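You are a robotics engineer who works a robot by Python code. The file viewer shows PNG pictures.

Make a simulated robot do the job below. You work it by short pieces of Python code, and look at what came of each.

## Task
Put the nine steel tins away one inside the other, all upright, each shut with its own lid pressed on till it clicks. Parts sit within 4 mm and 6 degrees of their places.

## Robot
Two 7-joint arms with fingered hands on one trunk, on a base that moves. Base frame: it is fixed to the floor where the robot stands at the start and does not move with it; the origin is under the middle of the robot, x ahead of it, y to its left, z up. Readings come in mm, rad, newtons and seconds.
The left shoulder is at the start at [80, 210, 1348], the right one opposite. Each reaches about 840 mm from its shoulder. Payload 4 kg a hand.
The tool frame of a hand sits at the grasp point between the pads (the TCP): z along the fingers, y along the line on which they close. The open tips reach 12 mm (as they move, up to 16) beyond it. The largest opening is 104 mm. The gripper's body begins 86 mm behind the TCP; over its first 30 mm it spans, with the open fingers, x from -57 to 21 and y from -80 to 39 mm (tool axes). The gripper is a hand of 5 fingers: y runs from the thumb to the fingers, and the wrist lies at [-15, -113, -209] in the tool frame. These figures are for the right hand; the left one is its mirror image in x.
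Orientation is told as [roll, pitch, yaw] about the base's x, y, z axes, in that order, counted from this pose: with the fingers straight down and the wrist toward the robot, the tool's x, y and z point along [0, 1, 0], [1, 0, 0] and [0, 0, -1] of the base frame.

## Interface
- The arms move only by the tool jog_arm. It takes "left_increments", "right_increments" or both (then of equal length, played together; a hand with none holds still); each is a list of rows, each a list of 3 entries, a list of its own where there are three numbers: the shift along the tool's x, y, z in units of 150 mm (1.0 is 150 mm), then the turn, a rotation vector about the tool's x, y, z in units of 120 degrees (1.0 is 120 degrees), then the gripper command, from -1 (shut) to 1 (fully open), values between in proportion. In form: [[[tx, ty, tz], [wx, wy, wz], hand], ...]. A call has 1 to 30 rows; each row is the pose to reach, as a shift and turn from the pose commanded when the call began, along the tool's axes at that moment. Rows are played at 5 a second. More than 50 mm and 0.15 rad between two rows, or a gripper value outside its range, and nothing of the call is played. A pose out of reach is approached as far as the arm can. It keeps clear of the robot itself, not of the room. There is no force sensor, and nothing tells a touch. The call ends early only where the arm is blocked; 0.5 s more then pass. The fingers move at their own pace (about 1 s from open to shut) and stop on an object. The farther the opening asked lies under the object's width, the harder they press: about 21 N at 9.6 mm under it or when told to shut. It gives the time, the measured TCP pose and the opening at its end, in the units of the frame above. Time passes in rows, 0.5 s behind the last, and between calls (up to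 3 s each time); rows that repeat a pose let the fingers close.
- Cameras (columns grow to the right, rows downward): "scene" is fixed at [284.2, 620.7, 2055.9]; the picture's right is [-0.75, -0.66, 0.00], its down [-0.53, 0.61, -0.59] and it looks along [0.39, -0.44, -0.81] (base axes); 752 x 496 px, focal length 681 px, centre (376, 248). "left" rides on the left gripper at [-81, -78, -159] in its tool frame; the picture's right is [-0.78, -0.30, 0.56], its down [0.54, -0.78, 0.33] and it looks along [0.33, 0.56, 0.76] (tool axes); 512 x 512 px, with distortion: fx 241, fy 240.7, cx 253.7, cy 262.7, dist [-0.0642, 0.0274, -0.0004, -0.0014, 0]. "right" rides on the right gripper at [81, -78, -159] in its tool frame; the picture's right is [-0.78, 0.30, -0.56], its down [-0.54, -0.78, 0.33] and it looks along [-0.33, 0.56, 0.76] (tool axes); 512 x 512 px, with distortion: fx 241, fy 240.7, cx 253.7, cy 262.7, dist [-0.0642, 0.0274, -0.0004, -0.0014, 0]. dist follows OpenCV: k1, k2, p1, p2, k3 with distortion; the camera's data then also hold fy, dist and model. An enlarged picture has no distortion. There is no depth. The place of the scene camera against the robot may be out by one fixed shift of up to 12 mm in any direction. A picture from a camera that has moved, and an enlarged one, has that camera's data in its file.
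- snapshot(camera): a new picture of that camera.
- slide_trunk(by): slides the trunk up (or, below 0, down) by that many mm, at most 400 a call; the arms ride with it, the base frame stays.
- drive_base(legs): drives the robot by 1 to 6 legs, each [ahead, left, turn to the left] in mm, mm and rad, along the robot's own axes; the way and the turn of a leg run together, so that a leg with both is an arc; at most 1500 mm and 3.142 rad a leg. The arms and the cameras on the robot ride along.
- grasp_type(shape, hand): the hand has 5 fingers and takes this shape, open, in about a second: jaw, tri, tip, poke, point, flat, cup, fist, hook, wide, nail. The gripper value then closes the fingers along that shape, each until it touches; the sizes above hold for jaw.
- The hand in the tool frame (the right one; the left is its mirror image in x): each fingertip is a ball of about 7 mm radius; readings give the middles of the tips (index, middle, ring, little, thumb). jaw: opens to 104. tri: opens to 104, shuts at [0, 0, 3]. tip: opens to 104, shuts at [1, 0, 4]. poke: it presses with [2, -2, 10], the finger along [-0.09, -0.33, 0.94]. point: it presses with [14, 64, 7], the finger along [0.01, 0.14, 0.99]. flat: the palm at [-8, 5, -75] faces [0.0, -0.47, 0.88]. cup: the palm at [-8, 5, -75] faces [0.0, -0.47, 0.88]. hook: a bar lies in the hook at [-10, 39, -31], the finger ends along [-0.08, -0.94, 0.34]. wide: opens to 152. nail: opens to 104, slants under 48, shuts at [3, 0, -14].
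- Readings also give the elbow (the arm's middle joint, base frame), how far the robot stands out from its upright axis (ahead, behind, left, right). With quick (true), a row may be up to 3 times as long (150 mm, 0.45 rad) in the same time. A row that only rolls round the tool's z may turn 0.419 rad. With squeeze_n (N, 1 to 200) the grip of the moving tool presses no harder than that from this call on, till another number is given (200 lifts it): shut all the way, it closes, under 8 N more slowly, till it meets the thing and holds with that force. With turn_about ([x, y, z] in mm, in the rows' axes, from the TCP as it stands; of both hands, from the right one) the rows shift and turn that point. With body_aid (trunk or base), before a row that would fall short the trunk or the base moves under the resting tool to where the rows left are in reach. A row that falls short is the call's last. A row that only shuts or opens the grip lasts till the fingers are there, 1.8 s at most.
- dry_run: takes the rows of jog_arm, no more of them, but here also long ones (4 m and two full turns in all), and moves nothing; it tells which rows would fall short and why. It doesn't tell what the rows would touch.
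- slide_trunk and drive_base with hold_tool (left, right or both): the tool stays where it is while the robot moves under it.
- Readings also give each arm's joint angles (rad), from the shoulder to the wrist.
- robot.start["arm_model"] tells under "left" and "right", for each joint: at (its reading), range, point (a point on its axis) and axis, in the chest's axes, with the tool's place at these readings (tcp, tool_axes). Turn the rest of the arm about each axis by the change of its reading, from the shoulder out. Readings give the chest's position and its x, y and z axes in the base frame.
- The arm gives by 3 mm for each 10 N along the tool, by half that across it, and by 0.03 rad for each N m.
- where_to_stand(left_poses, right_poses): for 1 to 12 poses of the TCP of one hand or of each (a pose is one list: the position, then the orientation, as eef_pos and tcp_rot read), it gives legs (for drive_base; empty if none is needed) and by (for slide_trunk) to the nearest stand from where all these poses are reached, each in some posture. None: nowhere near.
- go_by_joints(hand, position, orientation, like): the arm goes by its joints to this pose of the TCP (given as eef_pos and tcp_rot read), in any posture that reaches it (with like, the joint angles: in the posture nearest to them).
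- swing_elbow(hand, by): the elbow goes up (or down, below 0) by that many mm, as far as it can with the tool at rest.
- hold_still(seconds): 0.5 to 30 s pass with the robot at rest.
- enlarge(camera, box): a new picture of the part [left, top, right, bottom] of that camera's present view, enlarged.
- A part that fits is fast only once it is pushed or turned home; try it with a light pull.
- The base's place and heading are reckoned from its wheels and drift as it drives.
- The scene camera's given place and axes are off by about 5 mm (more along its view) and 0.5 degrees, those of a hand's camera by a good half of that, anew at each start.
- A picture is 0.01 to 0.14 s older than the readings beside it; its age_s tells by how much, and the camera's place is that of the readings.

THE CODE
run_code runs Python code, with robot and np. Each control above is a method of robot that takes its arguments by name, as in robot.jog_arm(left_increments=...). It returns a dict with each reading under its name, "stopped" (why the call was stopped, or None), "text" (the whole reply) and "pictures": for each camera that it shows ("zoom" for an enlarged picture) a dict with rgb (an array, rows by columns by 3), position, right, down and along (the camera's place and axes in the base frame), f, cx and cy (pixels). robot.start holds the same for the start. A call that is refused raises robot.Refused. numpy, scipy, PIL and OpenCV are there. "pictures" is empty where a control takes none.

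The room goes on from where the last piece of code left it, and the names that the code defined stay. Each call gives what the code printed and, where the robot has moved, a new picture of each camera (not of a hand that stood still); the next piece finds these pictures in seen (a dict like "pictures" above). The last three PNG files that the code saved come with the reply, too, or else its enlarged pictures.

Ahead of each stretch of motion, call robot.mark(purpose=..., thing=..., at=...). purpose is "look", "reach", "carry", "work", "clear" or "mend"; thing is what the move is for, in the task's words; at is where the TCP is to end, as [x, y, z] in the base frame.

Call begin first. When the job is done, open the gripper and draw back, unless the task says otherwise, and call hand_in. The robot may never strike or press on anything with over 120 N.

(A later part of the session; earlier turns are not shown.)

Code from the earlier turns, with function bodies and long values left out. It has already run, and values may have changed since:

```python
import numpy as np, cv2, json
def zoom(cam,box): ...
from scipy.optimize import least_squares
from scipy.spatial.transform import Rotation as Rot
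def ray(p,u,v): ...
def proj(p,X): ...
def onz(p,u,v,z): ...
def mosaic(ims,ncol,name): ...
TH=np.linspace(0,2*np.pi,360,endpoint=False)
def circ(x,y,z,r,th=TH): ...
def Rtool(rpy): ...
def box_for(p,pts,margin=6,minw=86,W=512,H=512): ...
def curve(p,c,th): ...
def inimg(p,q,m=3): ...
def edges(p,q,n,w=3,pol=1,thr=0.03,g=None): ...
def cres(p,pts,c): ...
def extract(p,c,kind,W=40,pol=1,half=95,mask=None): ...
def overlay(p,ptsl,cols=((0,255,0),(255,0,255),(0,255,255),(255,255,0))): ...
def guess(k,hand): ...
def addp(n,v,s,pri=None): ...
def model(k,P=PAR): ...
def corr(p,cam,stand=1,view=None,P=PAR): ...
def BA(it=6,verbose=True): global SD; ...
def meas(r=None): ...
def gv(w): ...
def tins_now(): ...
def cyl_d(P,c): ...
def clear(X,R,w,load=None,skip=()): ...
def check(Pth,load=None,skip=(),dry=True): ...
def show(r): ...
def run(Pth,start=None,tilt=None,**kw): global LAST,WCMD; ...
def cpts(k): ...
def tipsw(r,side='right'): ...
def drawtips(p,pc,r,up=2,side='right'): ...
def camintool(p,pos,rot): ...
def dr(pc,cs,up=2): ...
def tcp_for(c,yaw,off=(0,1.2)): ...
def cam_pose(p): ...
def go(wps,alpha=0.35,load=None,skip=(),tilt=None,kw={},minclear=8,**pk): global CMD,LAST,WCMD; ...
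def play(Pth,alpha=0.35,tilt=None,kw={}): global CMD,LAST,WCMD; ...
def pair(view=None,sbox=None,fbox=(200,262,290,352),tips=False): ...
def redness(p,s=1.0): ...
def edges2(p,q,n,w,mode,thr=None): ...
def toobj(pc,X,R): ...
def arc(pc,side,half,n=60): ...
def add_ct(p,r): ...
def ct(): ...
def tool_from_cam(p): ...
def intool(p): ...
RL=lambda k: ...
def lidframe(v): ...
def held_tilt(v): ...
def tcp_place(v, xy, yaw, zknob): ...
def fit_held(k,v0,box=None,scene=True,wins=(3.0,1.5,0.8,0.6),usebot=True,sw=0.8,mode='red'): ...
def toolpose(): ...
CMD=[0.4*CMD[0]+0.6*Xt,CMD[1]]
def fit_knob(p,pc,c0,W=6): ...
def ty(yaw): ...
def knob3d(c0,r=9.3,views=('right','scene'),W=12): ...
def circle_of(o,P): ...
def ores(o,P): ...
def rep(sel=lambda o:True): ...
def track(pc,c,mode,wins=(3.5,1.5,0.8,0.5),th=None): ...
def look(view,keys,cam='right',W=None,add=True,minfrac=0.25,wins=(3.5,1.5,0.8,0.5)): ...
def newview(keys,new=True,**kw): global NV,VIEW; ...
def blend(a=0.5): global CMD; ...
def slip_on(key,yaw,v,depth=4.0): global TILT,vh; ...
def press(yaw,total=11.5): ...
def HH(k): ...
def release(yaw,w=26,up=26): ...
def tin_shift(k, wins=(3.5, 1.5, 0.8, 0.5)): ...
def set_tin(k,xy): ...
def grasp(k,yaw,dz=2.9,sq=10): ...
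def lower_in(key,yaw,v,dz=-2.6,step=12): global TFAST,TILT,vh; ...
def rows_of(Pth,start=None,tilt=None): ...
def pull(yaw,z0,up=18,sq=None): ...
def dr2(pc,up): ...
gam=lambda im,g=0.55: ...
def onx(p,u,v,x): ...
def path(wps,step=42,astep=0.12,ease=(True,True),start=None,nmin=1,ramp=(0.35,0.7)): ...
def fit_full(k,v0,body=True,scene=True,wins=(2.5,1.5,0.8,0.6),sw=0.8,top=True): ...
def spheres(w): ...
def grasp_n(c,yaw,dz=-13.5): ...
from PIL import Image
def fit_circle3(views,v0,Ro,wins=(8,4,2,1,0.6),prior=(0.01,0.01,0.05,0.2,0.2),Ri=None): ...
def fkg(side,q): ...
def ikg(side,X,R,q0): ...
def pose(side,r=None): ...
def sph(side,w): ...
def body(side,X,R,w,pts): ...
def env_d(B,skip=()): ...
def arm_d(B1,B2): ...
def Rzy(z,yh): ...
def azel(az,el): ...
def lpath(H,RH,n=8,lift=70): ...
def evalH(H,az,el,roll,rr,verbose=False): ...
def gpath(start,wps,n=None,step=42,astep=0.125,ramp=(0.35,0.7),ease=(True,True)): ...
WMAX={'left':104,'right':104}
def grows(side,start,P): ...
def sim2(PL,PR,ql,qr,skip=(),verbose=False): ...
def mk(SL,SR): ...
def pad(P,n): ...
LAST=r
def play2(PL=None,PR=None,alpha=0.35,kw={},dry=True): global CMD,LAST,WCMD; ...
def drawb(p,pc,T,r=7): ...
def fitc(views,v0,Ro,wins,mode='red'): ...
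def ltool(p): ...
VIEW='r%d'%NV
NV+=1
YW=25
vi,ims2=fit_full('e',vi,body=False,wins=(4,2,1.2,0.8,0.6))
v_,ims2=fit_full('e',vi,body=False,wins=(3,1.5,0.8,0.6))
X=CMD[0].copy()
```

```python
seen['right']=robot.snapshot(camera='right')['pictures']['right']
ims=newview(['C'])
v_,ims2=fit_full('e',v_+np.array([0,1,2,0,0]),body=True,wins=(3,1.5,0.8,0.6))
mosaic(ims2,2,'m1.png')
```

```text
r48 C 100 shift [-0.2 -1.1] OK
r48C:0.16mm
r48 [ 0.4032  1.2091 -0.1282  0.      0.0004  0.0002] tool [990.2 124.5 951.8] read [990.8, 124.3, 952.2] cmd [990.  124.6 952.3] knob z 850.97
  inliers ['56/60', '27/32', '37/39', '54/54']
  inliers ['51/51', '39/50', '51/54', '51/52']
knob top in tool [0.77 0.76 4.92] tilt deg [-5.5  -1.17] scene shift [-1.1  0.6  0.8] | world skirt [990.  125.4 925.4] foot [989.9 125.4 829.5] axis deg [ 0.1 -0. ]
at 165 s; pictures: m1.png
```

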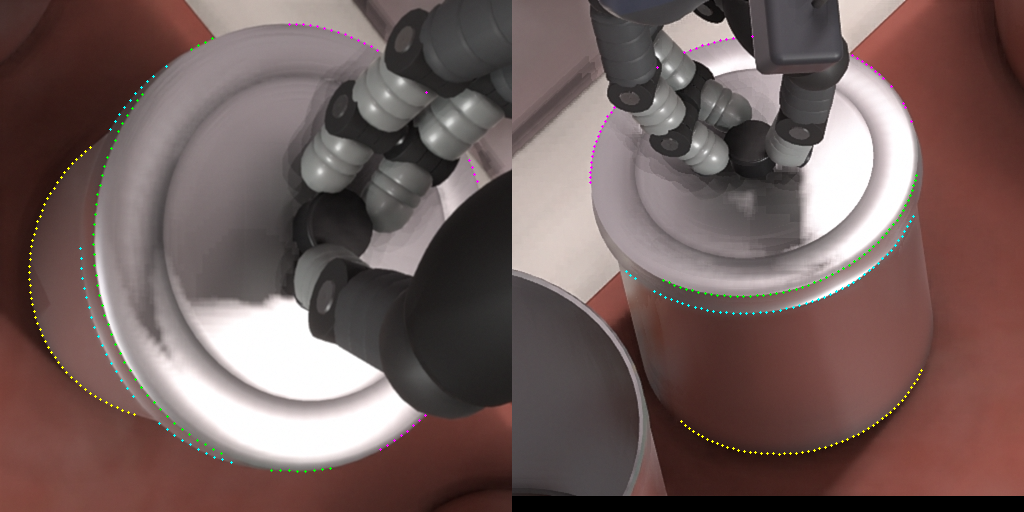

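```python
ps=corr(seen['scene'],'scene')
for uv in ((138,316),(240,225),(330,143),(400,79),(171,326),(362,490)): print(uv,onz(ps,*uv,829).round())
for k in 'ABCD': print(k,model(k).round(1))
qR=np.array(LAST['right_joint angles'])
for nm,X,yaws in (('B',[1021,-446,955],(-33,-20,-45)),('Bup',[1021,-446,1150],(-33,-20)),('Aup',[980,-96,1150],(-20,0,20)),('A',[980,-96,955],(-20,0,20)),('C',[964,289,945],(42,30)),('Cup',[964,289,1135],(42,30)),('D',[646,278,928],(72,50)),('Dup',[720,200,1120],(60,40))):
    for yw in yaws:
        q,e,pts,m=ikg('right',X,Rtool([0,0,np.radians(yw)]),qR); print(nm,yw,q.round(2),round(e,1),round(m,2),pts[3].round())
sB=zoom('scene',[385,35,485,150]); Image.fromarray(sB['rgb']).save('m1.png')
```

```text
(138, 316) [1105.  406.  829.]
(240, 225) [1127.  109.  829.]
(330, 143) [1153. -212.  829.]
(400, 79) [1178. -510.  829.]
(171, 326) [1036.  376.  829.]
(362, 490) [526. 360. 829.]
A [ 980.2  -97.1 1010.6   85.5]
B [1019.8 -446.5  991.2   77. ]
C [963.9 288.4 971.7  68.7]
D [646.2 277.3 952.2  60.4]
B -33 [ 1.31  0.77  0.06  0.9   0.   -1.02 -0.07] 0.0 0.56 [ 680. -219. 1116.]
B -20 [ 1.36  0.8   0.06  0.85  0.19 -1.04 -0.39] 0.0 0.5 [ 679. -232. 1122.]
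B -45 [ 1.26  0.76  0.06  0.91 -0.18 -1.03  0.23] 0.0 0.6 [ 684. -211. 1116.]
Bup -33 [ 1.31  1.05  0.06  1.1  -0.02 -1.5  -0.06] 0.0 0.5 [ 727. -250. 1179.]
Bup -20 [ 1.36  1.07  0.06  1.06  0.15 -1.51 -0.3 ] 0.0 0.5 [ 723. -263. 1185.]
Aup -20 [ 0.65  0.73 -0.06  1.76 -0.25 -1.89  0.33] 0.0 0.12 [ 703. -101. 1110.]
Aup 0 [ 0.76  0.72 -0.06  1.77  0.03 -1.85  0.03] 0.0 0.16 [ 701. -121. 1108.]
Aup 20 [ 0.86  0.75 -0.06  1.72  0.31 -1.85 -0.26] 0.0 0.16 [ 706. -141. 1113.]
A -20 [ 0.64  0.31 -0.04  1.57 -0.28 -1.3   0.47] 0.0 0.71 [ 590. -108. 1055.]
A 0 [ 0.74  0.3  -0.03  1.58  0.   -1.23  0.01] 0.0 0.77 [ 587. -114. 1054.]
A 20 [ 0.84  0.34 -0.03  1.53  0.28 -1.28 -0.44] 0.0 0.73 [ 599. -123. 1057.]
C 42 [ 0.16  0.76 -0.3   0.89  0.16 -0.99  0.08] 0.0 0.86 [ 684.  -15. 1116.]
C 30 [ 0.11  0.76 -0.31  0.9  -0.02 -1.02  0.38] 0.0 0.86 [ 679.   -7. 1116.]
Cup 42 [ 0.16  1.02 -0.27  1.12  0.2  -1.47  0.1 ] 0.0 0.54 [ 729.   13. 1174.]
Cup 30 [ 0.12  1.02 -0.28  1.13  0.05 -1.5   0.32] 0.0 0.51 [ 723.   23. 1173.]
D 72 [ 0.07  0.13 -0.61  1.71  0.06 -1.16  0.01] 0.0 0.84 [ 541. -109. 1047.]
D 50 [-0.04  0.14 -0.65  1.69 -0.25 -1.26  0.57] 0.0 0.75 [ 545. -103. 1047.]
Dup 60 [ 0.2   0.49 -0.45  2.11  0.24 -1.89  0.11] 0.0 0.12 [ 631.  -57. 1073.]
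Dup 40 [ 0.05  0.49 -0.47  2.11 -0.06 -1.96  0.41] 0.0 0.04 [ 622.  -42. 1074.]
at 165 s; pictures: m1.png
```

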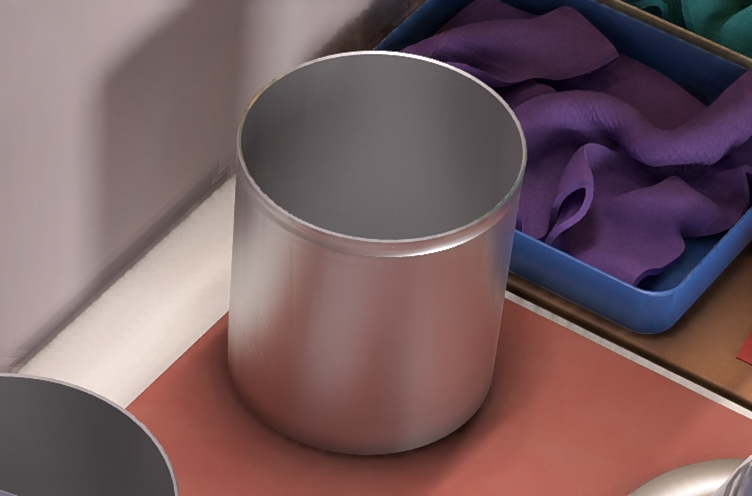

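```python
X=CMD[0].copy(); robot.mark(purpose='clear',thing='shut tin 5',at=[float(X[0]),float(X[1]),float(X[2]+30)])
TILT=np.eye(3)
r=play([[X[0],X[1],X[2]+dz,YW,30] for dz in (0,2,10,22,30)],alpha=0.3)
addp('Ek',[989.9,125.4],0.3)
r=robot.grasp_type(shape='wide',hand='right'); LAST=r; WCMD=152; WMAX['right']=152; print(r['right_fingertips'],r['right_width'])
def Ry(y): return Rtool([0,0,np.radians(y)])
OFFI=np.array([-12.,3,0]); YB=-28; cB=model('B')
XB=np.array([cB[0],cB[1],cB[2]+24])-Ry(YB)@OFFI
SR=(CMD[0],CMD[1],152)
PR=gpath(SR,[(np.array([985,90,1050.]),Ry(18),145),(np.array([990,-100,1075.]),Ry(0),125),(np.array([1015,-380,1055.]),Ry(-24),102),(XB,Ry(YB),98)],step=47)
qq=np.array(LAST['right_joint angles']); out=[]
for p in PR:
    qq,e,pts,m=ikg('right',p[0],p[1],qq); out.append(env_d(body('right',*p,pts))[:2])
print(len(PR),out)
robot.mark(purpose='reach',thing='tin 8 (second largest), from inside',at=[float(XB[0]),float(XB[1]),float(cB[2]-32)])
if min(o[0] for o in out[:-2])>12: r=play2(None,PR)
```

```text
t 166.9 stop None pos [988.8, 123.7, 982.4] rot [0.003, 0.001, 0.439] w 30.1 
 tips [[9.2, 21.7, 4.0], [-9.6, 21.6, 4.4], [-0.2, -23.1, 3.6]] q [0.445, 0.539, -0.236, 1.36, 0.077, -1.237, 0.08] elbow [648.7, -80.6, 1078.1] chest [320.6, -7.0, 1349.6] base [319.0, -5.4, 0.722]
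 err [-1.2 -0.9  0.1] [0.0023 0.0022 0.0027]
[[6.2, 80.7, -13.2], [-10.1, 79.3, -11.4], [-28.1, 79.8, -13.9], [-45.9, 67.8, -29.2], [-2.1, -81.8, -13.5]] 147.9
16 [(59, 'E'), (85, 'E'), (81, 'A'), (61, 'A'), (50, 'A'), (52, 'A'), (53, 'A'), (53, 'A'), (52, 'A'), (61, 'A'), (83, 'A'), (64, 'B'), (57, 'B'), (45, 'B'), (23, 'B'), (13, 'B')]
t 171.5 stop None chest [320.7, -8.6, 1349.9]
right [1021.9 -434.8 1015.6] err [-0.9 -0.3  0.4] [-0.0026  0.0014  0.0007] w 97.7 tips [[4.8, 55.2, 3.9], [-10.4, 55.4, 4.0], [-27.5, 56.2, -0.3], [-42.8, 55.2, -17.5], [-1.3, -57.2, 1.7]] q [1.244, 0.808, 0.19, 1.044, -0.01, -1.203, -0.209] elbow [691.0, -213.4, 1126.0]
at 171 s; pictures: scene, right
```

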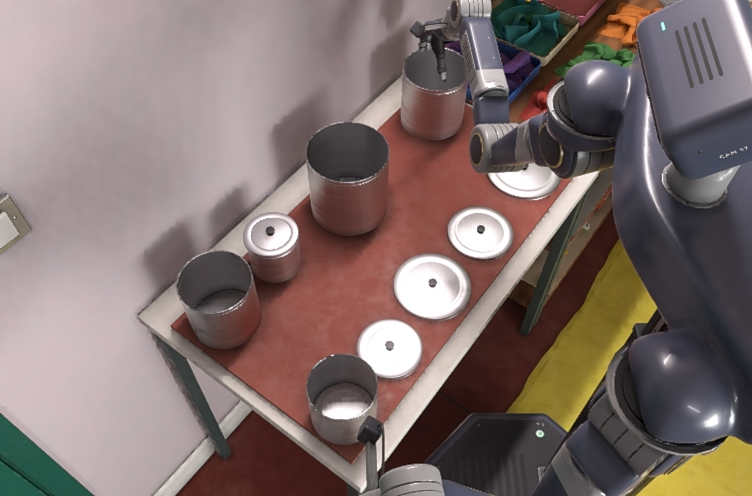

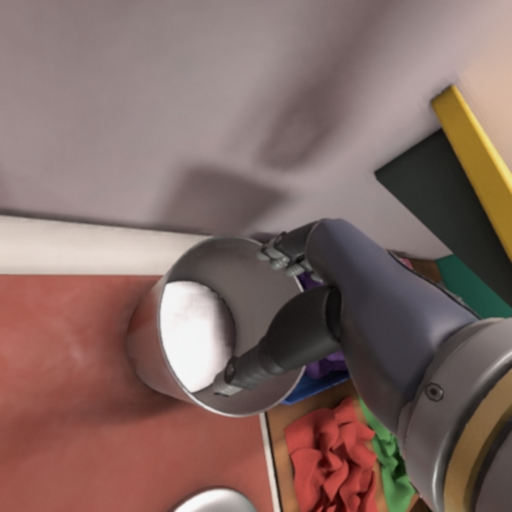

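```python
ims=newview(['B']); print(model('B').round(1))
Xt,Rt=toolpose()
zs2=zoom('scene',[392,8,476,92]); ps2=corr(zs2,'scene'); zf=zoom('right',[245,205,335,295]); zt=zoom('right',[200,310,300,410])
def grid(p,pc,x):
    im=cv2.resize((255*(p['rgb']/255.)**0.6).astype(np.uint8),None,fx=1.5,fy=1.5,interpolation=cv2.INTER_CUBIC)
    for y in range(-80,81,10):
        for z in range(-100,11,10):
            u=proj(pc,[Xt+Rt@[x,y,z]])[0]*1.5; cv2.circle(im,(int(u[0]),int(u[1])),3 if (y%50==0 or z%50==0) else 1,(0,255,0) if (y,z)!=(0,0) else (255,0,0),-1)
    return im
mosaic([grid(zs2,ps2,3)[:,150:918],grid(zf,corr(zf,'right',1,VIEW),6),grid(zt,corr(zt,'right',1,VIEW),0),ims[0]],2,'m1.png')
```

```text
r49 B 89 shift [-1.5  0.1] OK
r49B:0.18mm
r49 [ 0.9435 -0.1378  0.1106  0.0001 -0.0011  0.0009] tool [1022.4 -435.5 1015.9] read [1021.9, -434.8, 1015.6] cmd [1022.5 -434.6 1015.3] knob z 850.96
[1019.7 -446.5  991.2   77. ]
at 171 s; pictures: m1.png
```

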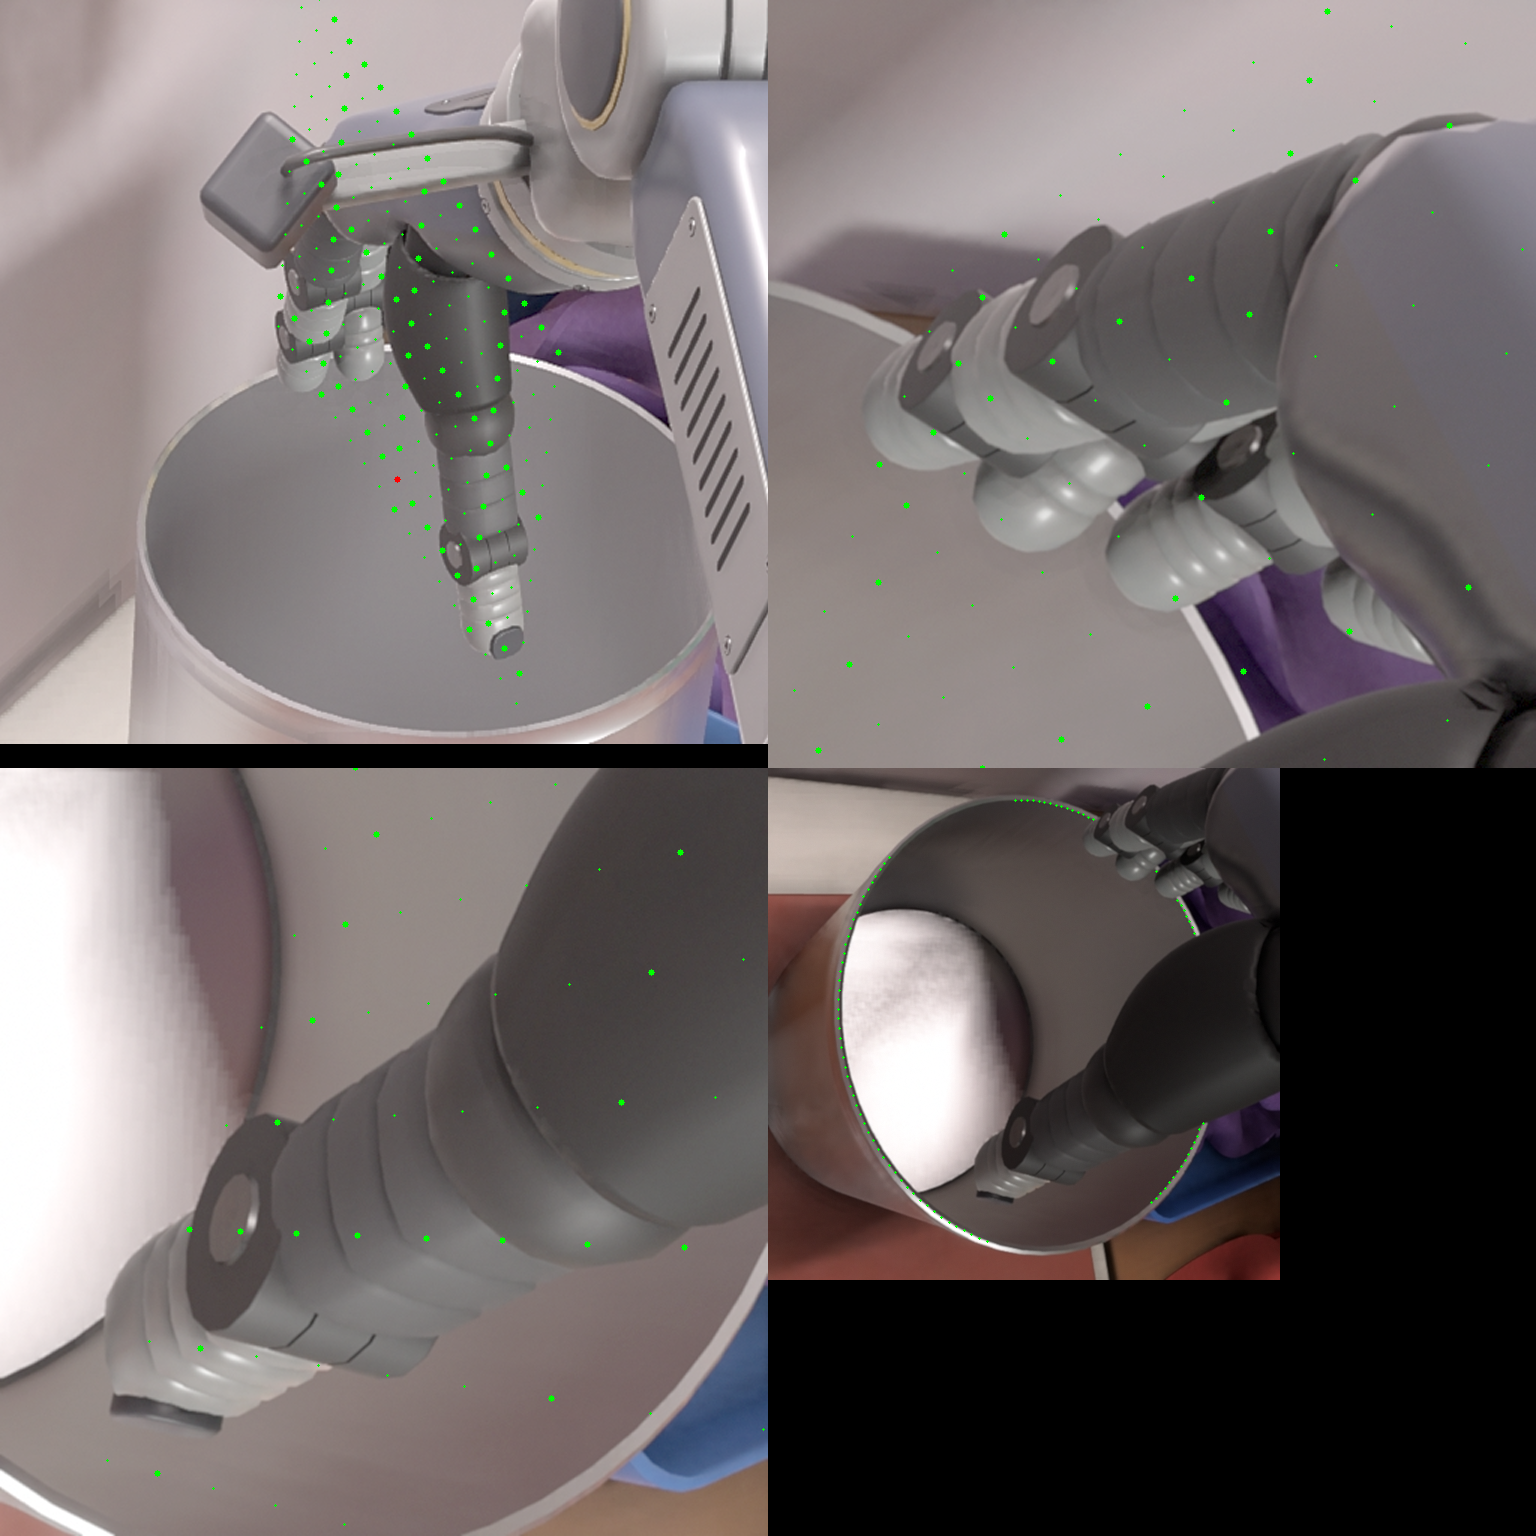

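```python
def tri2(p1,u1,p2,u2):
    o1,d1=ray(p1,*u1); o2,d2=ray(p2,*u2); A_=np.c_[d1,-d2]; t=np.linalg.lstsq(A_,o2-o1,rcond=None)[0]; a=o1+t[0]*d1; b=o2+t[1]*d2
    return Rt.T@(a-Xt),np.linalg.norm(a-b)
pf=corr(zf,'right',1,VIEW); ptb=corr(zt,'right',1,VIEW)
for nm,p1,u1,u2 in (('DIP',pf,(167,351),(434,332)),('PIP',pf,(285,294),(445,283)),('thumb IP',ptb,(233,450),(605,553)),('thumb nail',ptb,(165,645),(657,642))):
    X_,e=tri2(p1,np.array(u1)/1.5,ps2,np.array(u2)/1.5); print(nm,X_.round(1),e.round(1))
print(LAST['right_fingertips'])
```

```text
DIP [ 19.6  39.8 -22.4] 0.5
PIP [ 16.9  41.7 -35.8] 0.2
thumb IP [ 11.3 -52.8 -19.6] 0.2
thumb nail [ -0.1 -65.4   2.5] 0.0
[[4.8, 55.2, 3.9], [-10.4, 55.4, 4.0], [-27.5, 56.2, -0.3], [-42.8, 55.2, -17.5], [-1.3, -57.2, 1.7]]
at 171 s; pictures: none, as the robot has not moved
```

```python
blend(0.5); OFFI=np.array([-13.,0.5,0]); cB=model('B')
XG=np.array([cB[0],cB[1],cB[2]-32])-Ry(YB)@OFFI
P=gpath((CMD[0],CMD[1],98),[(XG+[0,0,42],Ry(YB),98),(XG,Ry(YB),98)],step=18,ramp=(0.4,0.75))
P[-1]=(XG,Ry(YB),108); P+= [(XG,Ry(YB),120),(XG,Ry(YB),132),(XG,Ry(YB),132)]
r=play2(None,P,alpha=0,kw=dict(squeeze_n=200))
```

```text
t 174.4 stop None chest [320.6, -8.6, 1349.9]
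right [1025.8 -434.3  961.9] err [0.4 0.5 2.7] [-0.0026  0.0014  0.0007] w 126.5 tips [[6.4, 70.2, -3.6], [-11.0, 66.8, -2.9], [-26.9, 72.6, -7.8], [-41.8, 66.5, -26.7], [-2.2, -61.6, -1.2]] q [1.246, 0.768, 0.195, 0.92, -0.003, -1.038, -0.22] elbow [684.4, -205.2, 1121.4]
at 174 s; pictures: scene, right
```

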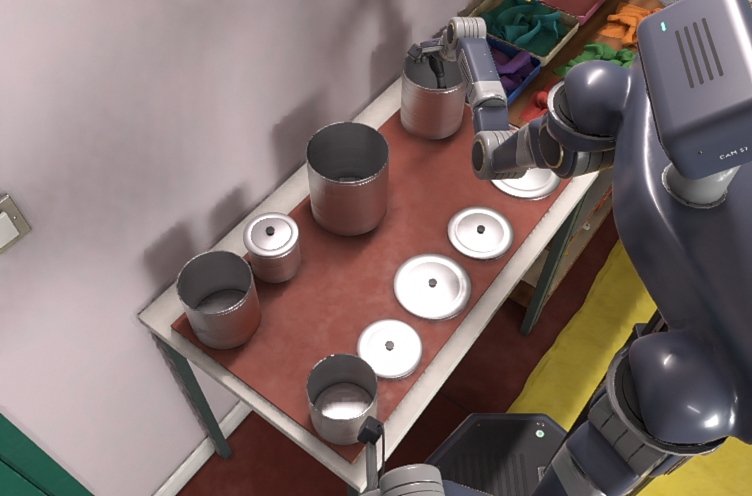

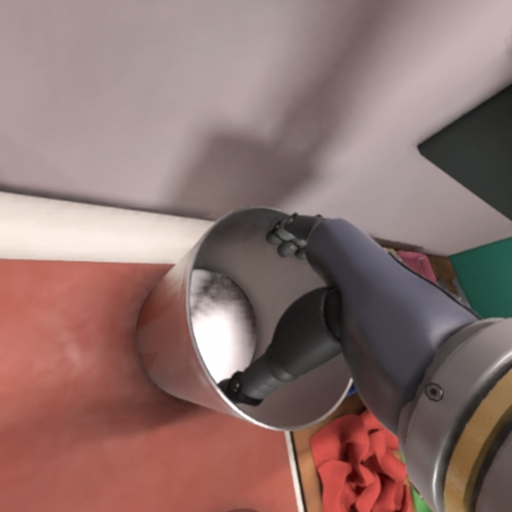

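```python
def tin_geo(k):
    c=model(k); return c[3],c[2]-829.6
def fit_tin(k,v0,wins=(6,3,1.5,0.8,0.6),scene=True,foot=True,sw=0.8):
    # v: rim centre in the tool frame, tilt; tin frame z up
    ri,H_=tin_geo(k); rb=ri+1.7; v0=np.array(v0,float); pic=intool(seen['right']); X0,R0_=lidframe(v0); Xt,Rt=toolpose()
    PP=np.r_[circ(0,0,0,ri+3),circ(0,0,-H_,rb)]@R0_.T+X0
    views=[(intool(zoom('right',box_for(pic,PP,10))),False)]
    if scene: views.append((toobj(corr(zoom('scene',box_for(corr(seen['scene'],'scene'),PP@Rt.T+Xt,5,84,752,496)),'scene'),Xt,Rt),True))
    v=np.r_[v0[:5],0,0,0]
    def cams(v):
        X,R=lidframe(v); return [toobj(q,X+(v[5:8] if sc_ else 0),R) for q,sc_ in views]
    C_=[(0,0,0,ri),(0,0,-H_+1.4,rb)]
    for wm in wins:
        E=[]
        for pc in cams(v):
            s=pc['f']/np.linalg.norm(pc['position']); w=max(2.5,wm*s)
            a=edges(pc,*curve(pc,C_[0],TH[::2]),w,1,thr=0.06)
            s2=pc['f']/np.linalg.norm(pc['position']-[0,0,-H_])
            b=edges2(pc,*curve(pc,C_[1],arc(pc,'near',55,50)),max(2.5,1.3*wm*s2),'any') if foot else np.zeros((0,2))
            E.append((a,b))
        def f(v):
            out=[(v[:3]-v0[:3])*0.02,(v[3:5]-v0[3:5])*0.5]
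            for pc,Es in zip(cams(v),E):
                s=pc['f']/np.linalg.norm(pc['position'])
                for pts,c in zip(Es,C_):
                    if len(pts)>3: out.append(cres(pc,pts,c)/s)
            e=np.concatenate(out); c=0.12*wm/0.6
            return np.r_[np.sign(e)*c*np.sqrt(np.log1p((e/c)**2)),v[5:8]*sw*0.3]
        v=least_squares(f,v,x_scale=[1,1,1,.02,.02,1,1,1]).x
    X,R=lidframe(v); ims=[]
    for pc,Es in zip(cams(v),E):
        s=pc['f']/np.linalg.norm(pc['position']); good=[pts[np.abs(cres(pc,pts,c)/s)<0.4] if len(pts)>3 else pts for pts,c in zip(Es,C_)]
        print('  inliers',[f'{len(a)}/{len(b)}' for a,b in zip(good,Es)])
        im=overlay(pc,good+[proj(pc,circ(*C_[0],TH[::10]))]); ims.append(im[:,120:632] if im.shape[1]>600 else im)
    ax=Rt@R@[0,0,1]
    print('rim centre in tool',v[:3].round(2),'tilt deg',np.degrees(v[3:5]).round(2),'scene shift',v[5:].round(1),'| world rim',(Xt+Rt@X).round(1),'foot',(Xt+Rt@(X+R@[0,0,-H_])).round(1),'axis deg',np.degrees(ax[:2]).round(1))
    return v[:5],ims
def rawview():
    global VIEW,NV
    add_ct(seen['right'],LAST); VIEW='r%d'%NV; NV+=1; print('tool',toolpose()[0].round(1),'read',LAST['right_eef_pos'],'cmd',CMD[0].round(1))
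rawview()
vt,ims=fit_tin('B',[-13,5,-29,0,0])
zf=zoom('right',[245,190,335,280]); zt=zoom('right',[195,335,295,435]); zs2=zoom('scene',[392,25,476,92])
mosaic(ims+[zs2['rgb'][:,120:632],(255*(zf['rgb']/255.)**0.6).astype(np.uint8),(255*(zt['rgb']/255.)**0.6).astype(np.uint8)],3,'m1.png')
```

```text
tool [1026.6 -435.1  961.1] read [1025.8, -434.3, 961.9] cmd [1025.4 -434.8  959.2]
  inliers ['89/105', '38/42']
  inliers ['92/121', '44/45']
rim centre in tool [-12.88   4.   -30.91] tilt deg [-0.18 -0.17] scene shift [-1.2 -1.3  0.1] | world rim [1024.1 -448.2  992.1] foot [1024.3 -449.5  830.5] axis deg [-0.1  0.4]
at 174 s; pictures: m1.png
```

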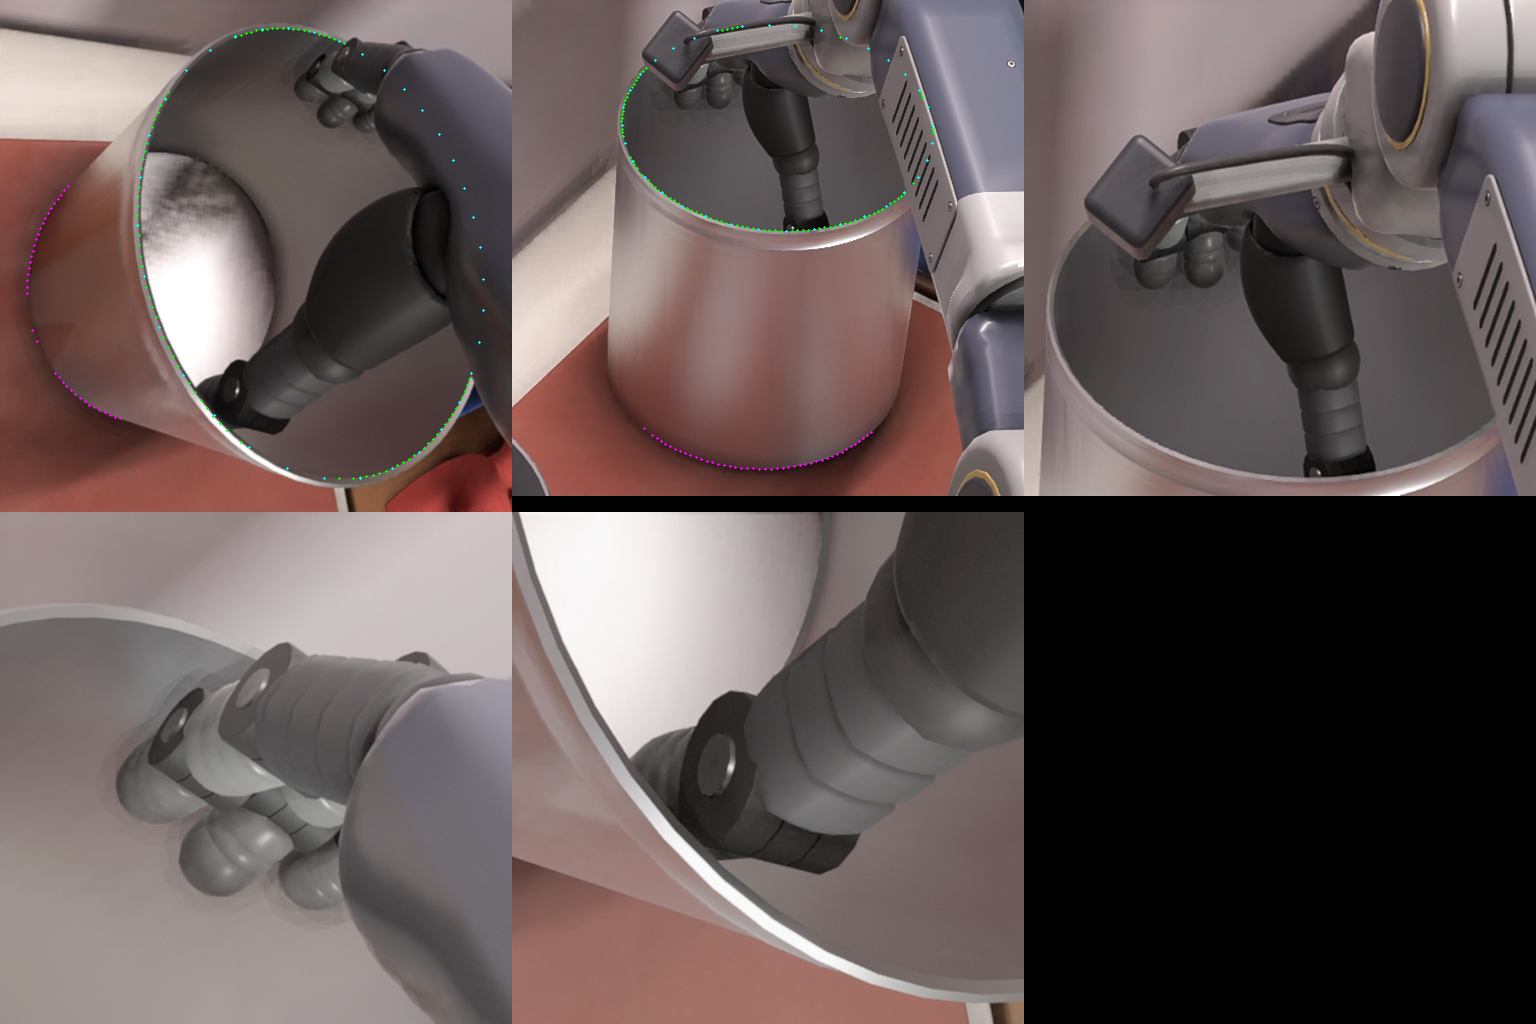

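```python
robot.mark(purpose='carry',thing='tin 8 (second largest), into the largest',at=[float(model('A')[0]),float(model('A')[1]+13),962.])
X=CMD[0].copy()
r=play2(None,[(X+[0,0,dz],Ry(YB),132) for dz in (2,6,11,15,17)],alpha=0)
```

```text
t 176.0 stop None chest [320.9, -8.5, 1349.9]
right [1026.5 -435.   978.2] err [ 1.1 -0.2  2. ] [-0.0036 -0.0004  0.0007] w 131.1 tips [[6.0, 71.0, -4.8], [-10.2, 70.8, -3.9], [-27.6, 71.4, -6.9], [-43.8, 67.9, -26.7], [-0.3, -65.6, -2.5]] q [1.241, 0.78, 0.195, 0.956, -0.007, -1.084, -0.215] elbow [685.5, -206.8, 1122.2]
at 176 s; pictures: scene, right
```

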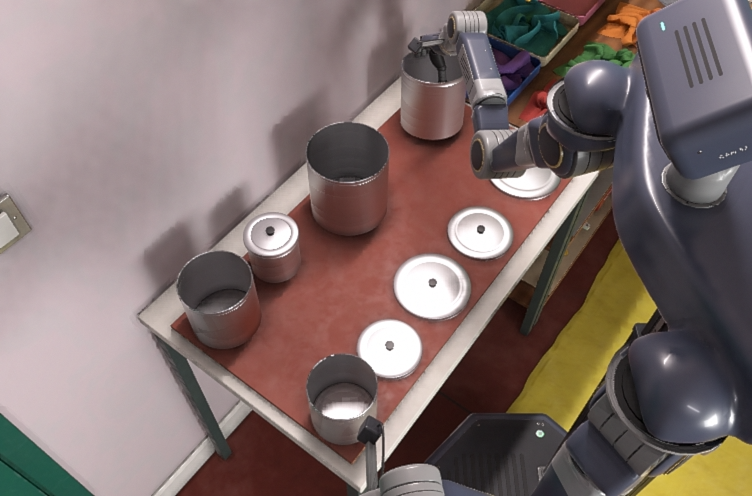

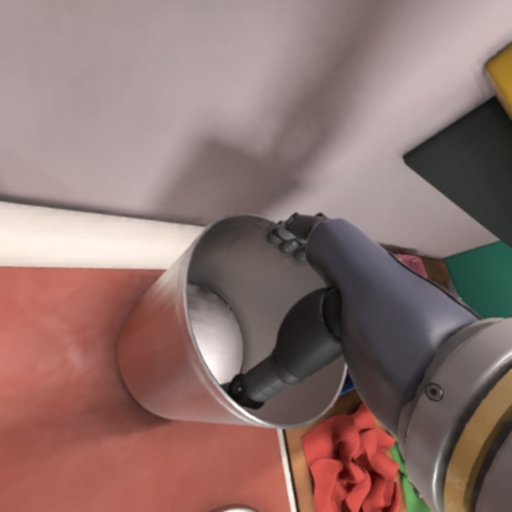

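```python
rawview()
vt2,ims=fit_tin('B',vt)
mosaic(ims,2,'m1.png')
```

```text
tool [1027.2 -435.2  976.4] read [1026.5, -435.0, 978.2] cmd [1025.4 -434.8  976.2]
  inliers ['49/64', '4/7']
  inliers ['42/73', '1/1']
rim centre in tool [ -9.72   5.27 -33.13] tilt deg [ 0.94 -0.1 ] scene shift [-1.  -1.   0.2] | world rim [1027.2 -446.2 1009.6] foot [1025.1 -445.8  847.9] axis deg [ 0.8 -0.1]
at 176 s; pictures: m1.png
```

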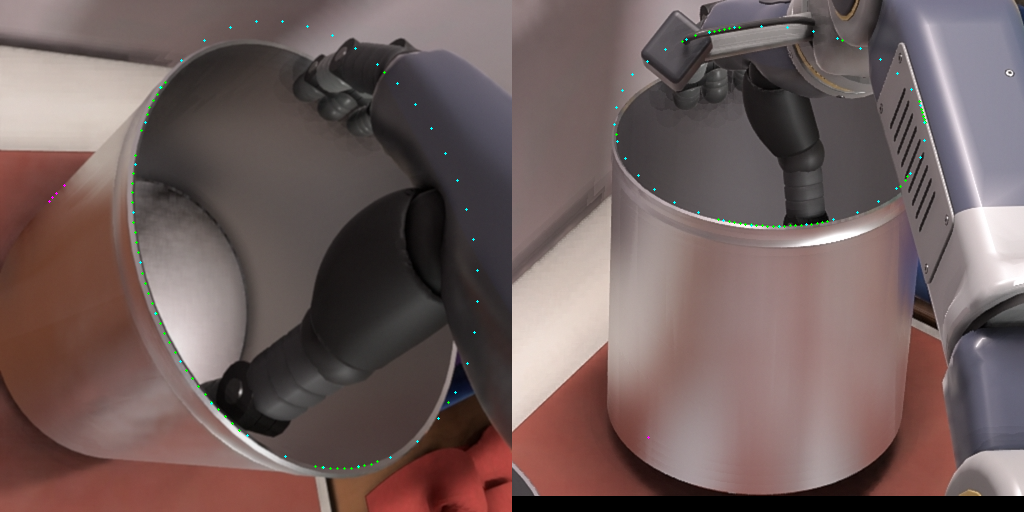

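```python
vt2,ims=fit_tin('B',[-12,7,-23,np.radians(7),0],wins=(12,8,4,2,1,0.6))
zf=zoom('right',[245,190,335,280])
mosaic(ims+[(255*(zf['rgb']/255.)**0.6).astype(np.uint8)],3,'m1.png')
X_,R_=lidframe(vt2); tt=(np.array(LAST['right_fingertips'])-X_)@R_; print(tt.round(1),np.hypot(tt[:,0],tt[:,1]).round(1))
X_,R_=lidframe(vt); tt=(np.array([[6.4, 70.2, -3.6], [-11.0, 66.8, -2.9], [-26.9, 72.6, -7.8], [-41.8, 66.5, -26.7], [-2.2, -61.6, -1.2]])-X_)@R_; print(tt.round(1),np.hypot(tt[:,0],tt[:,1]).round(1))
```

```text
inliers ['99/121', '45/45']
  inliers ['90/116', '50/50']
rim centre in tool [-11.23   4.34 -23.04] tilt deg [7.7  1.62] scene shift [-0.3 -0.8 -0.3] | world rim [1025.7 -447.1  999.5] foot [1009.1 -433.6  839.3] axis deg [ 5.9 -4.8]
[[ 16.8 -68.5  -9.6]
 [  0.6 -68.4 -10.1]
 [-16.7 -68.6  -6.5]
 [-32.3 -62.4  13.1]
 [ 10.2  66.5 -30. ]] [70.6 68.4 70.6 70.3 67.3]
[[ 19.4 -66.1 -27.5]
 [  2.  -62.7 -28.2]
 [-13.9 -68.5 -23.4]
 [-28.9 -62.5  -4.5]
 [ 10.8  65.7 -29.5]] [68.9 62.7 69.9 68.8 66.6]
at 176 s; pictures: m1.png
```

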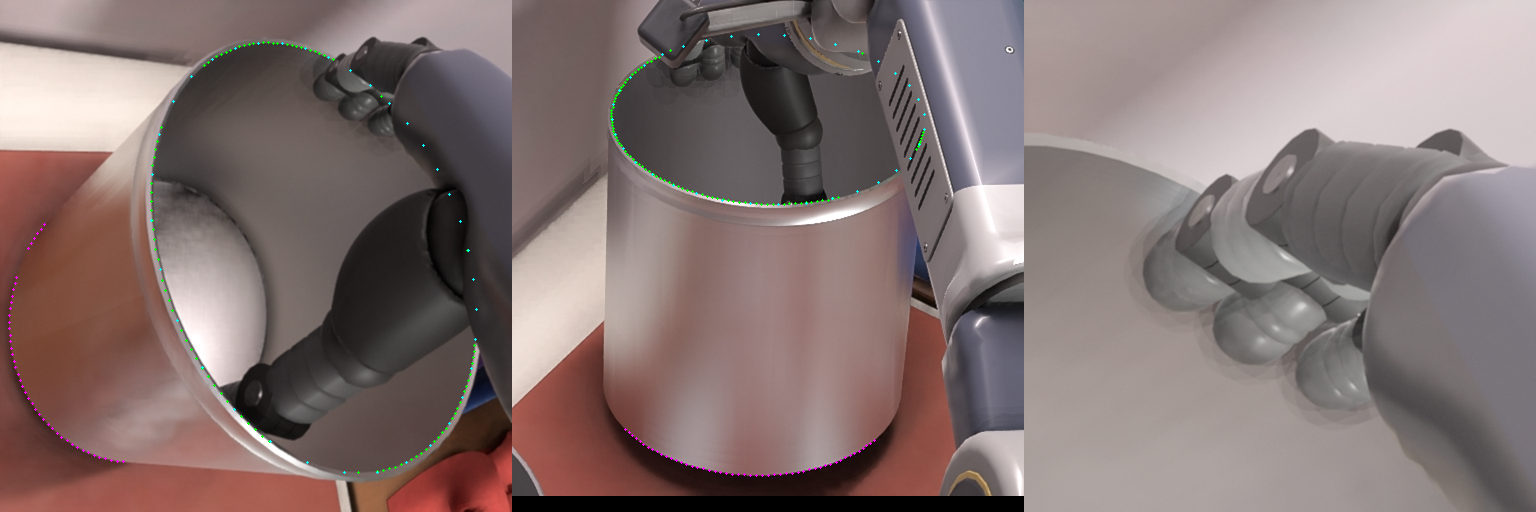

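```python
pt=intool(zf)
def onxp(p,u,v,x):
    o,d=ray(p,u,v); return (o+d*(x-o[0])/d[0]).round(1)
print('index PIP pin',onxp(pt,255,172,15),'DIP pin',onxp(pt,178,208,14.5),'PIP outer',onxp(pt,286,129,15))
print('middle PIP outer',onxp(pt,426,129,-2),onxp(pt,426,129,-4))
zq=zoom('right',[262,198,342,258]); Image.fromarray(cv2.resize((255*(zq['rgb']/255.)**0.55).astype(np.uint8),None,fx=2,fy=2,interpolation=cv2.INTER_CUBIC)).save('m1.png')
zl=zoom('left',[160,180,260,280]); zl2=zoom('left',[0,200,310,512])
mosaic([(255*(z['rgb']/255.)**0.6).astype(np.uint8) for z in (zl,zl2)],2,'m2.png')
```

```text
index PIP pin [ 15.   62.  -40.2] DIP pin [ 14.5  68.1 -20.2] PIP outer [ 15.   67.8 -44.9]
middle PIP outer [ -2.   77.  -53.5] [ -4.   80.7 -51.1]
at 176 s; pictures: m1.png, m2.png
```

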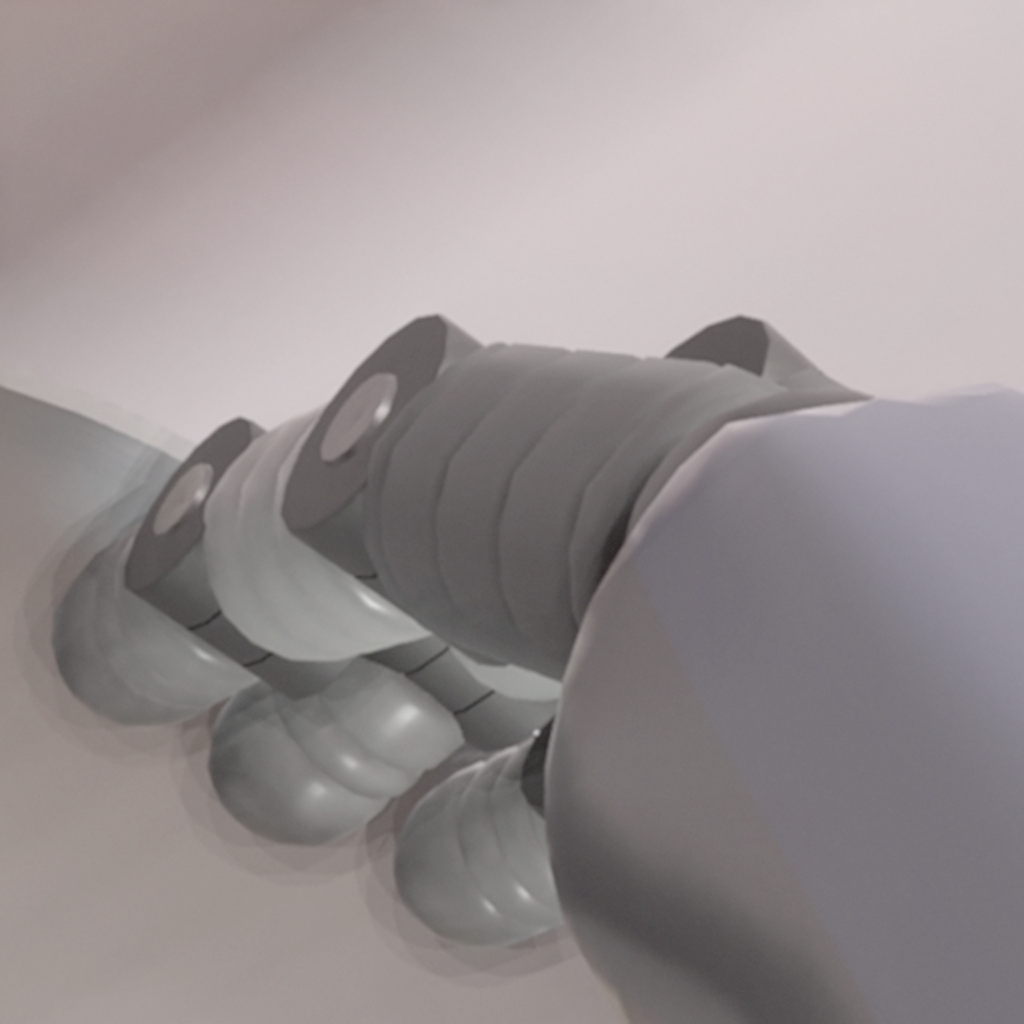

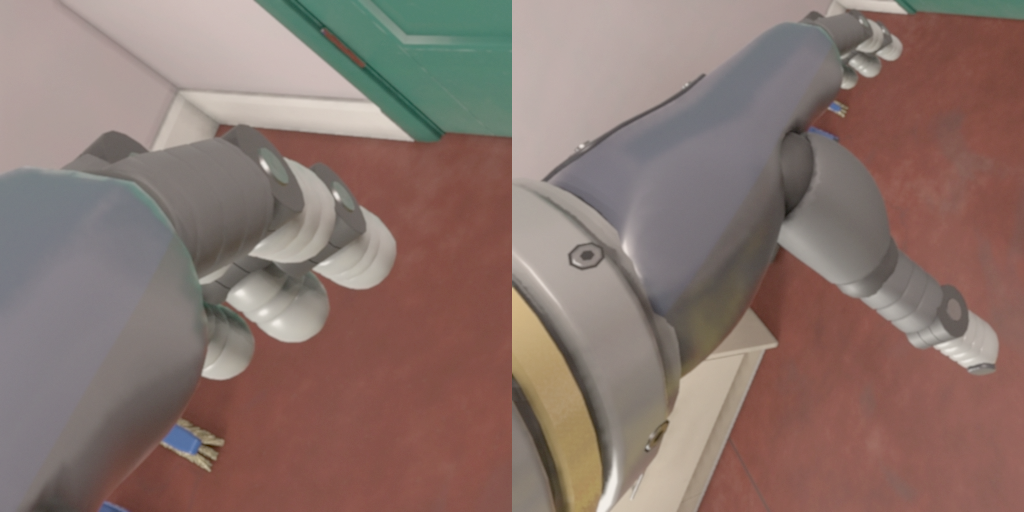

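```python
def Rp(y,p): return Ry(y)@Rot.from_euler('x',p,degrees=True).as_matrix()
cr=np.array([1009.8,-434.2,991.2]); X=CMD[0].copy(); off=np.array([1027.0,-435.1,977.0])-X
XU=cr-Ry(YB)@np.array([-12,4,-32])-off*0.6
PIT=6; XG=cr-Rp(YB,PIT)@np.array([-13,5.5,-37])-off*0.6
robot.mark(purpose='mend',thing='tin 8, tilted on the fingers: stand it up and grip anew',at=[float(a) for a in XG])
P=[(X+(XU-X)*a,Ry(YB),132) for a in (0.15,0.4,0.67,0.88,1)]+[(XU,Ry(YB),112),(XU*0.6+XG*0.4,Rp(YB,PIT*0.4),108),(XU*0.2+XG*0.8,Rp(YB,PIT*0.8),108),(XG,Rp(YB,PIT),108),(XG,Rp(YB,PIT),122),(XG,Rp(YB,PIT),138),(XG,Rp(YB,PIT),152),(XG,Rp(YB,PIT),152)]
r=play2(None,P,alpha=0)
```

```text
t 189.5 stop None chest [319.4, -7.7, 1351.8]
right [1005.7 -419.7  962.6] err [-1.  -1.6  8.1] [-0.0154  0.0028  0.0042] w 148.1 tips [[5.7, 82.4, -15.1], [-10.9, 81.0, -10.9], [-27.5, 83.1, -16.7], [-45.2, 76.7, -36.4], [-4.4, -51.5, 0.6]] q [1.232, 0.771, 0.187, 0.953, -0.045, -1.175, -0.192] elbow [683.4, -204.9, 1118.8]
at 189 s; pictures: scene, right
```

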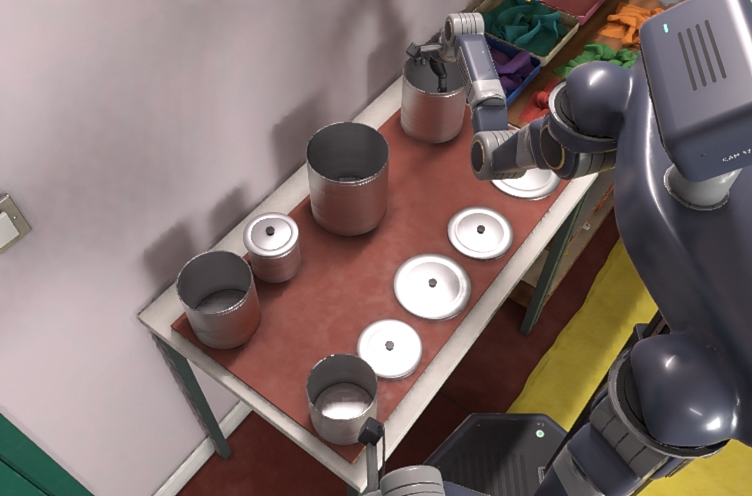

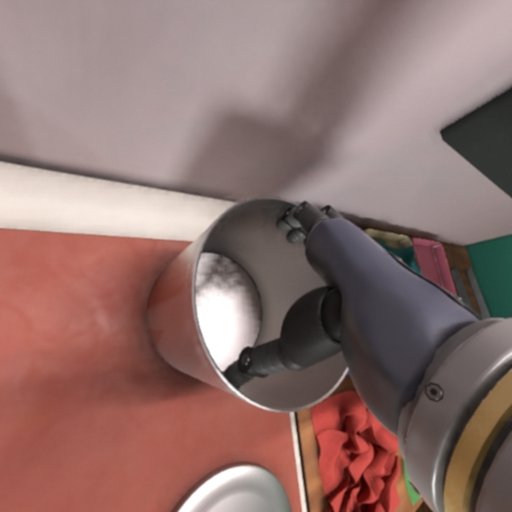

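```python
rawview()
vt,ims=fit_tin('B',[-13,7,-37,np.radians(-6),0],wins=(10,6,3,1.5,0.8,0.6))
zf=zoom('right',[245,190,335,280])
mosaic(ims+[(255*(zf['rgb']/255.)**0.6).astype(np.uint8)],3,'m1.png')
def tips_in(v):
    X_,R_=lidframe(v); tt=(np.array(LAST['right_fingertips'])-X_)@R_; print('tips: depth',tt[:,2].round(1),'r',np.hypot(tt[:,0],tt[:,1]).round(1))
tips_in(vt)
```

```text
tool [1006.4 -418.9  963.5] read [1005.7, -419.7, 962.6] cmd [1006.7 -418.1  954.5]
  inliers ['89/104', '38/40']
  inliers ['86/120', '45/48']
rim centre in tool [-13.76  12.69 -29.6 ] tilt deg [-6.12  0.61] scene shift [-1.3 -0.9 -0.5] | world rim [1014.  -437.9  991.9] foot [1014.3 -439.2  830.3] axis deg [-0.1  0.5]
tips: depth [-22.1 -25.9 -20.2   0.3 -23.3] r [70.4 66.  70.  71.6 67.7]
at 189 s; pictures: m1.png
```

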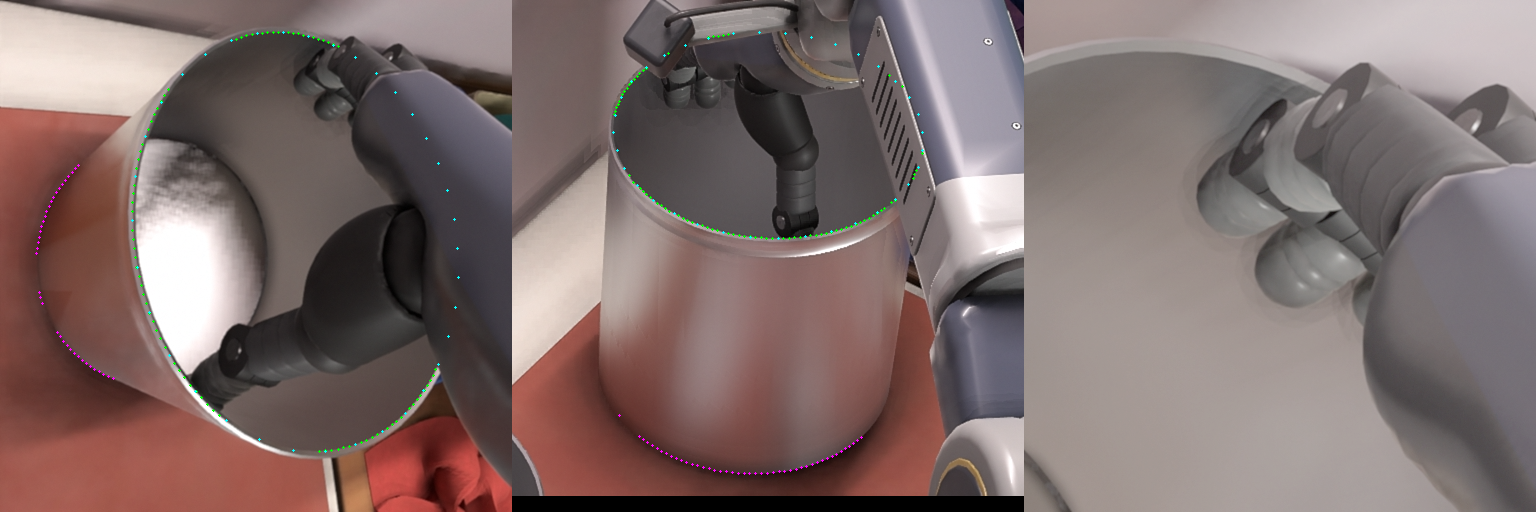

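```python
robot.mark(purpose='carry',thing='tin 8 (second largest), into the largest',at=[float(model('A')[0]-6),float(model('A')[1]+16),965.])
X=CMD[0].copy()
r=play2(None,[(X+[0,0,dz],Rp(YB,PIT),152) for dz in (4,9,14,19,23,25)],alpha=0)
```

```text
t 191.2 stop None chest [322.1, -8.3, 1351.1]
right [1006.3 -417.9  979.2] err [-0.4  0.2 -0.3] [-0.0017 -0.001  -0.0042] w 148.4 tips [[7.6, 85.1, -15.6], [-9.9, 82.6, -12.2], [-27.1, 82.0, -15.9], [-46.6, 79.0, -39.2], [5.3, -48.9, 1.2]] q [1.244, 0.78, 0.157, 0.998, -0.021, -1.232, -0.173] elbow [687.1, -208.6, 1118.7]
at 191 s; pictures: scene, right
```

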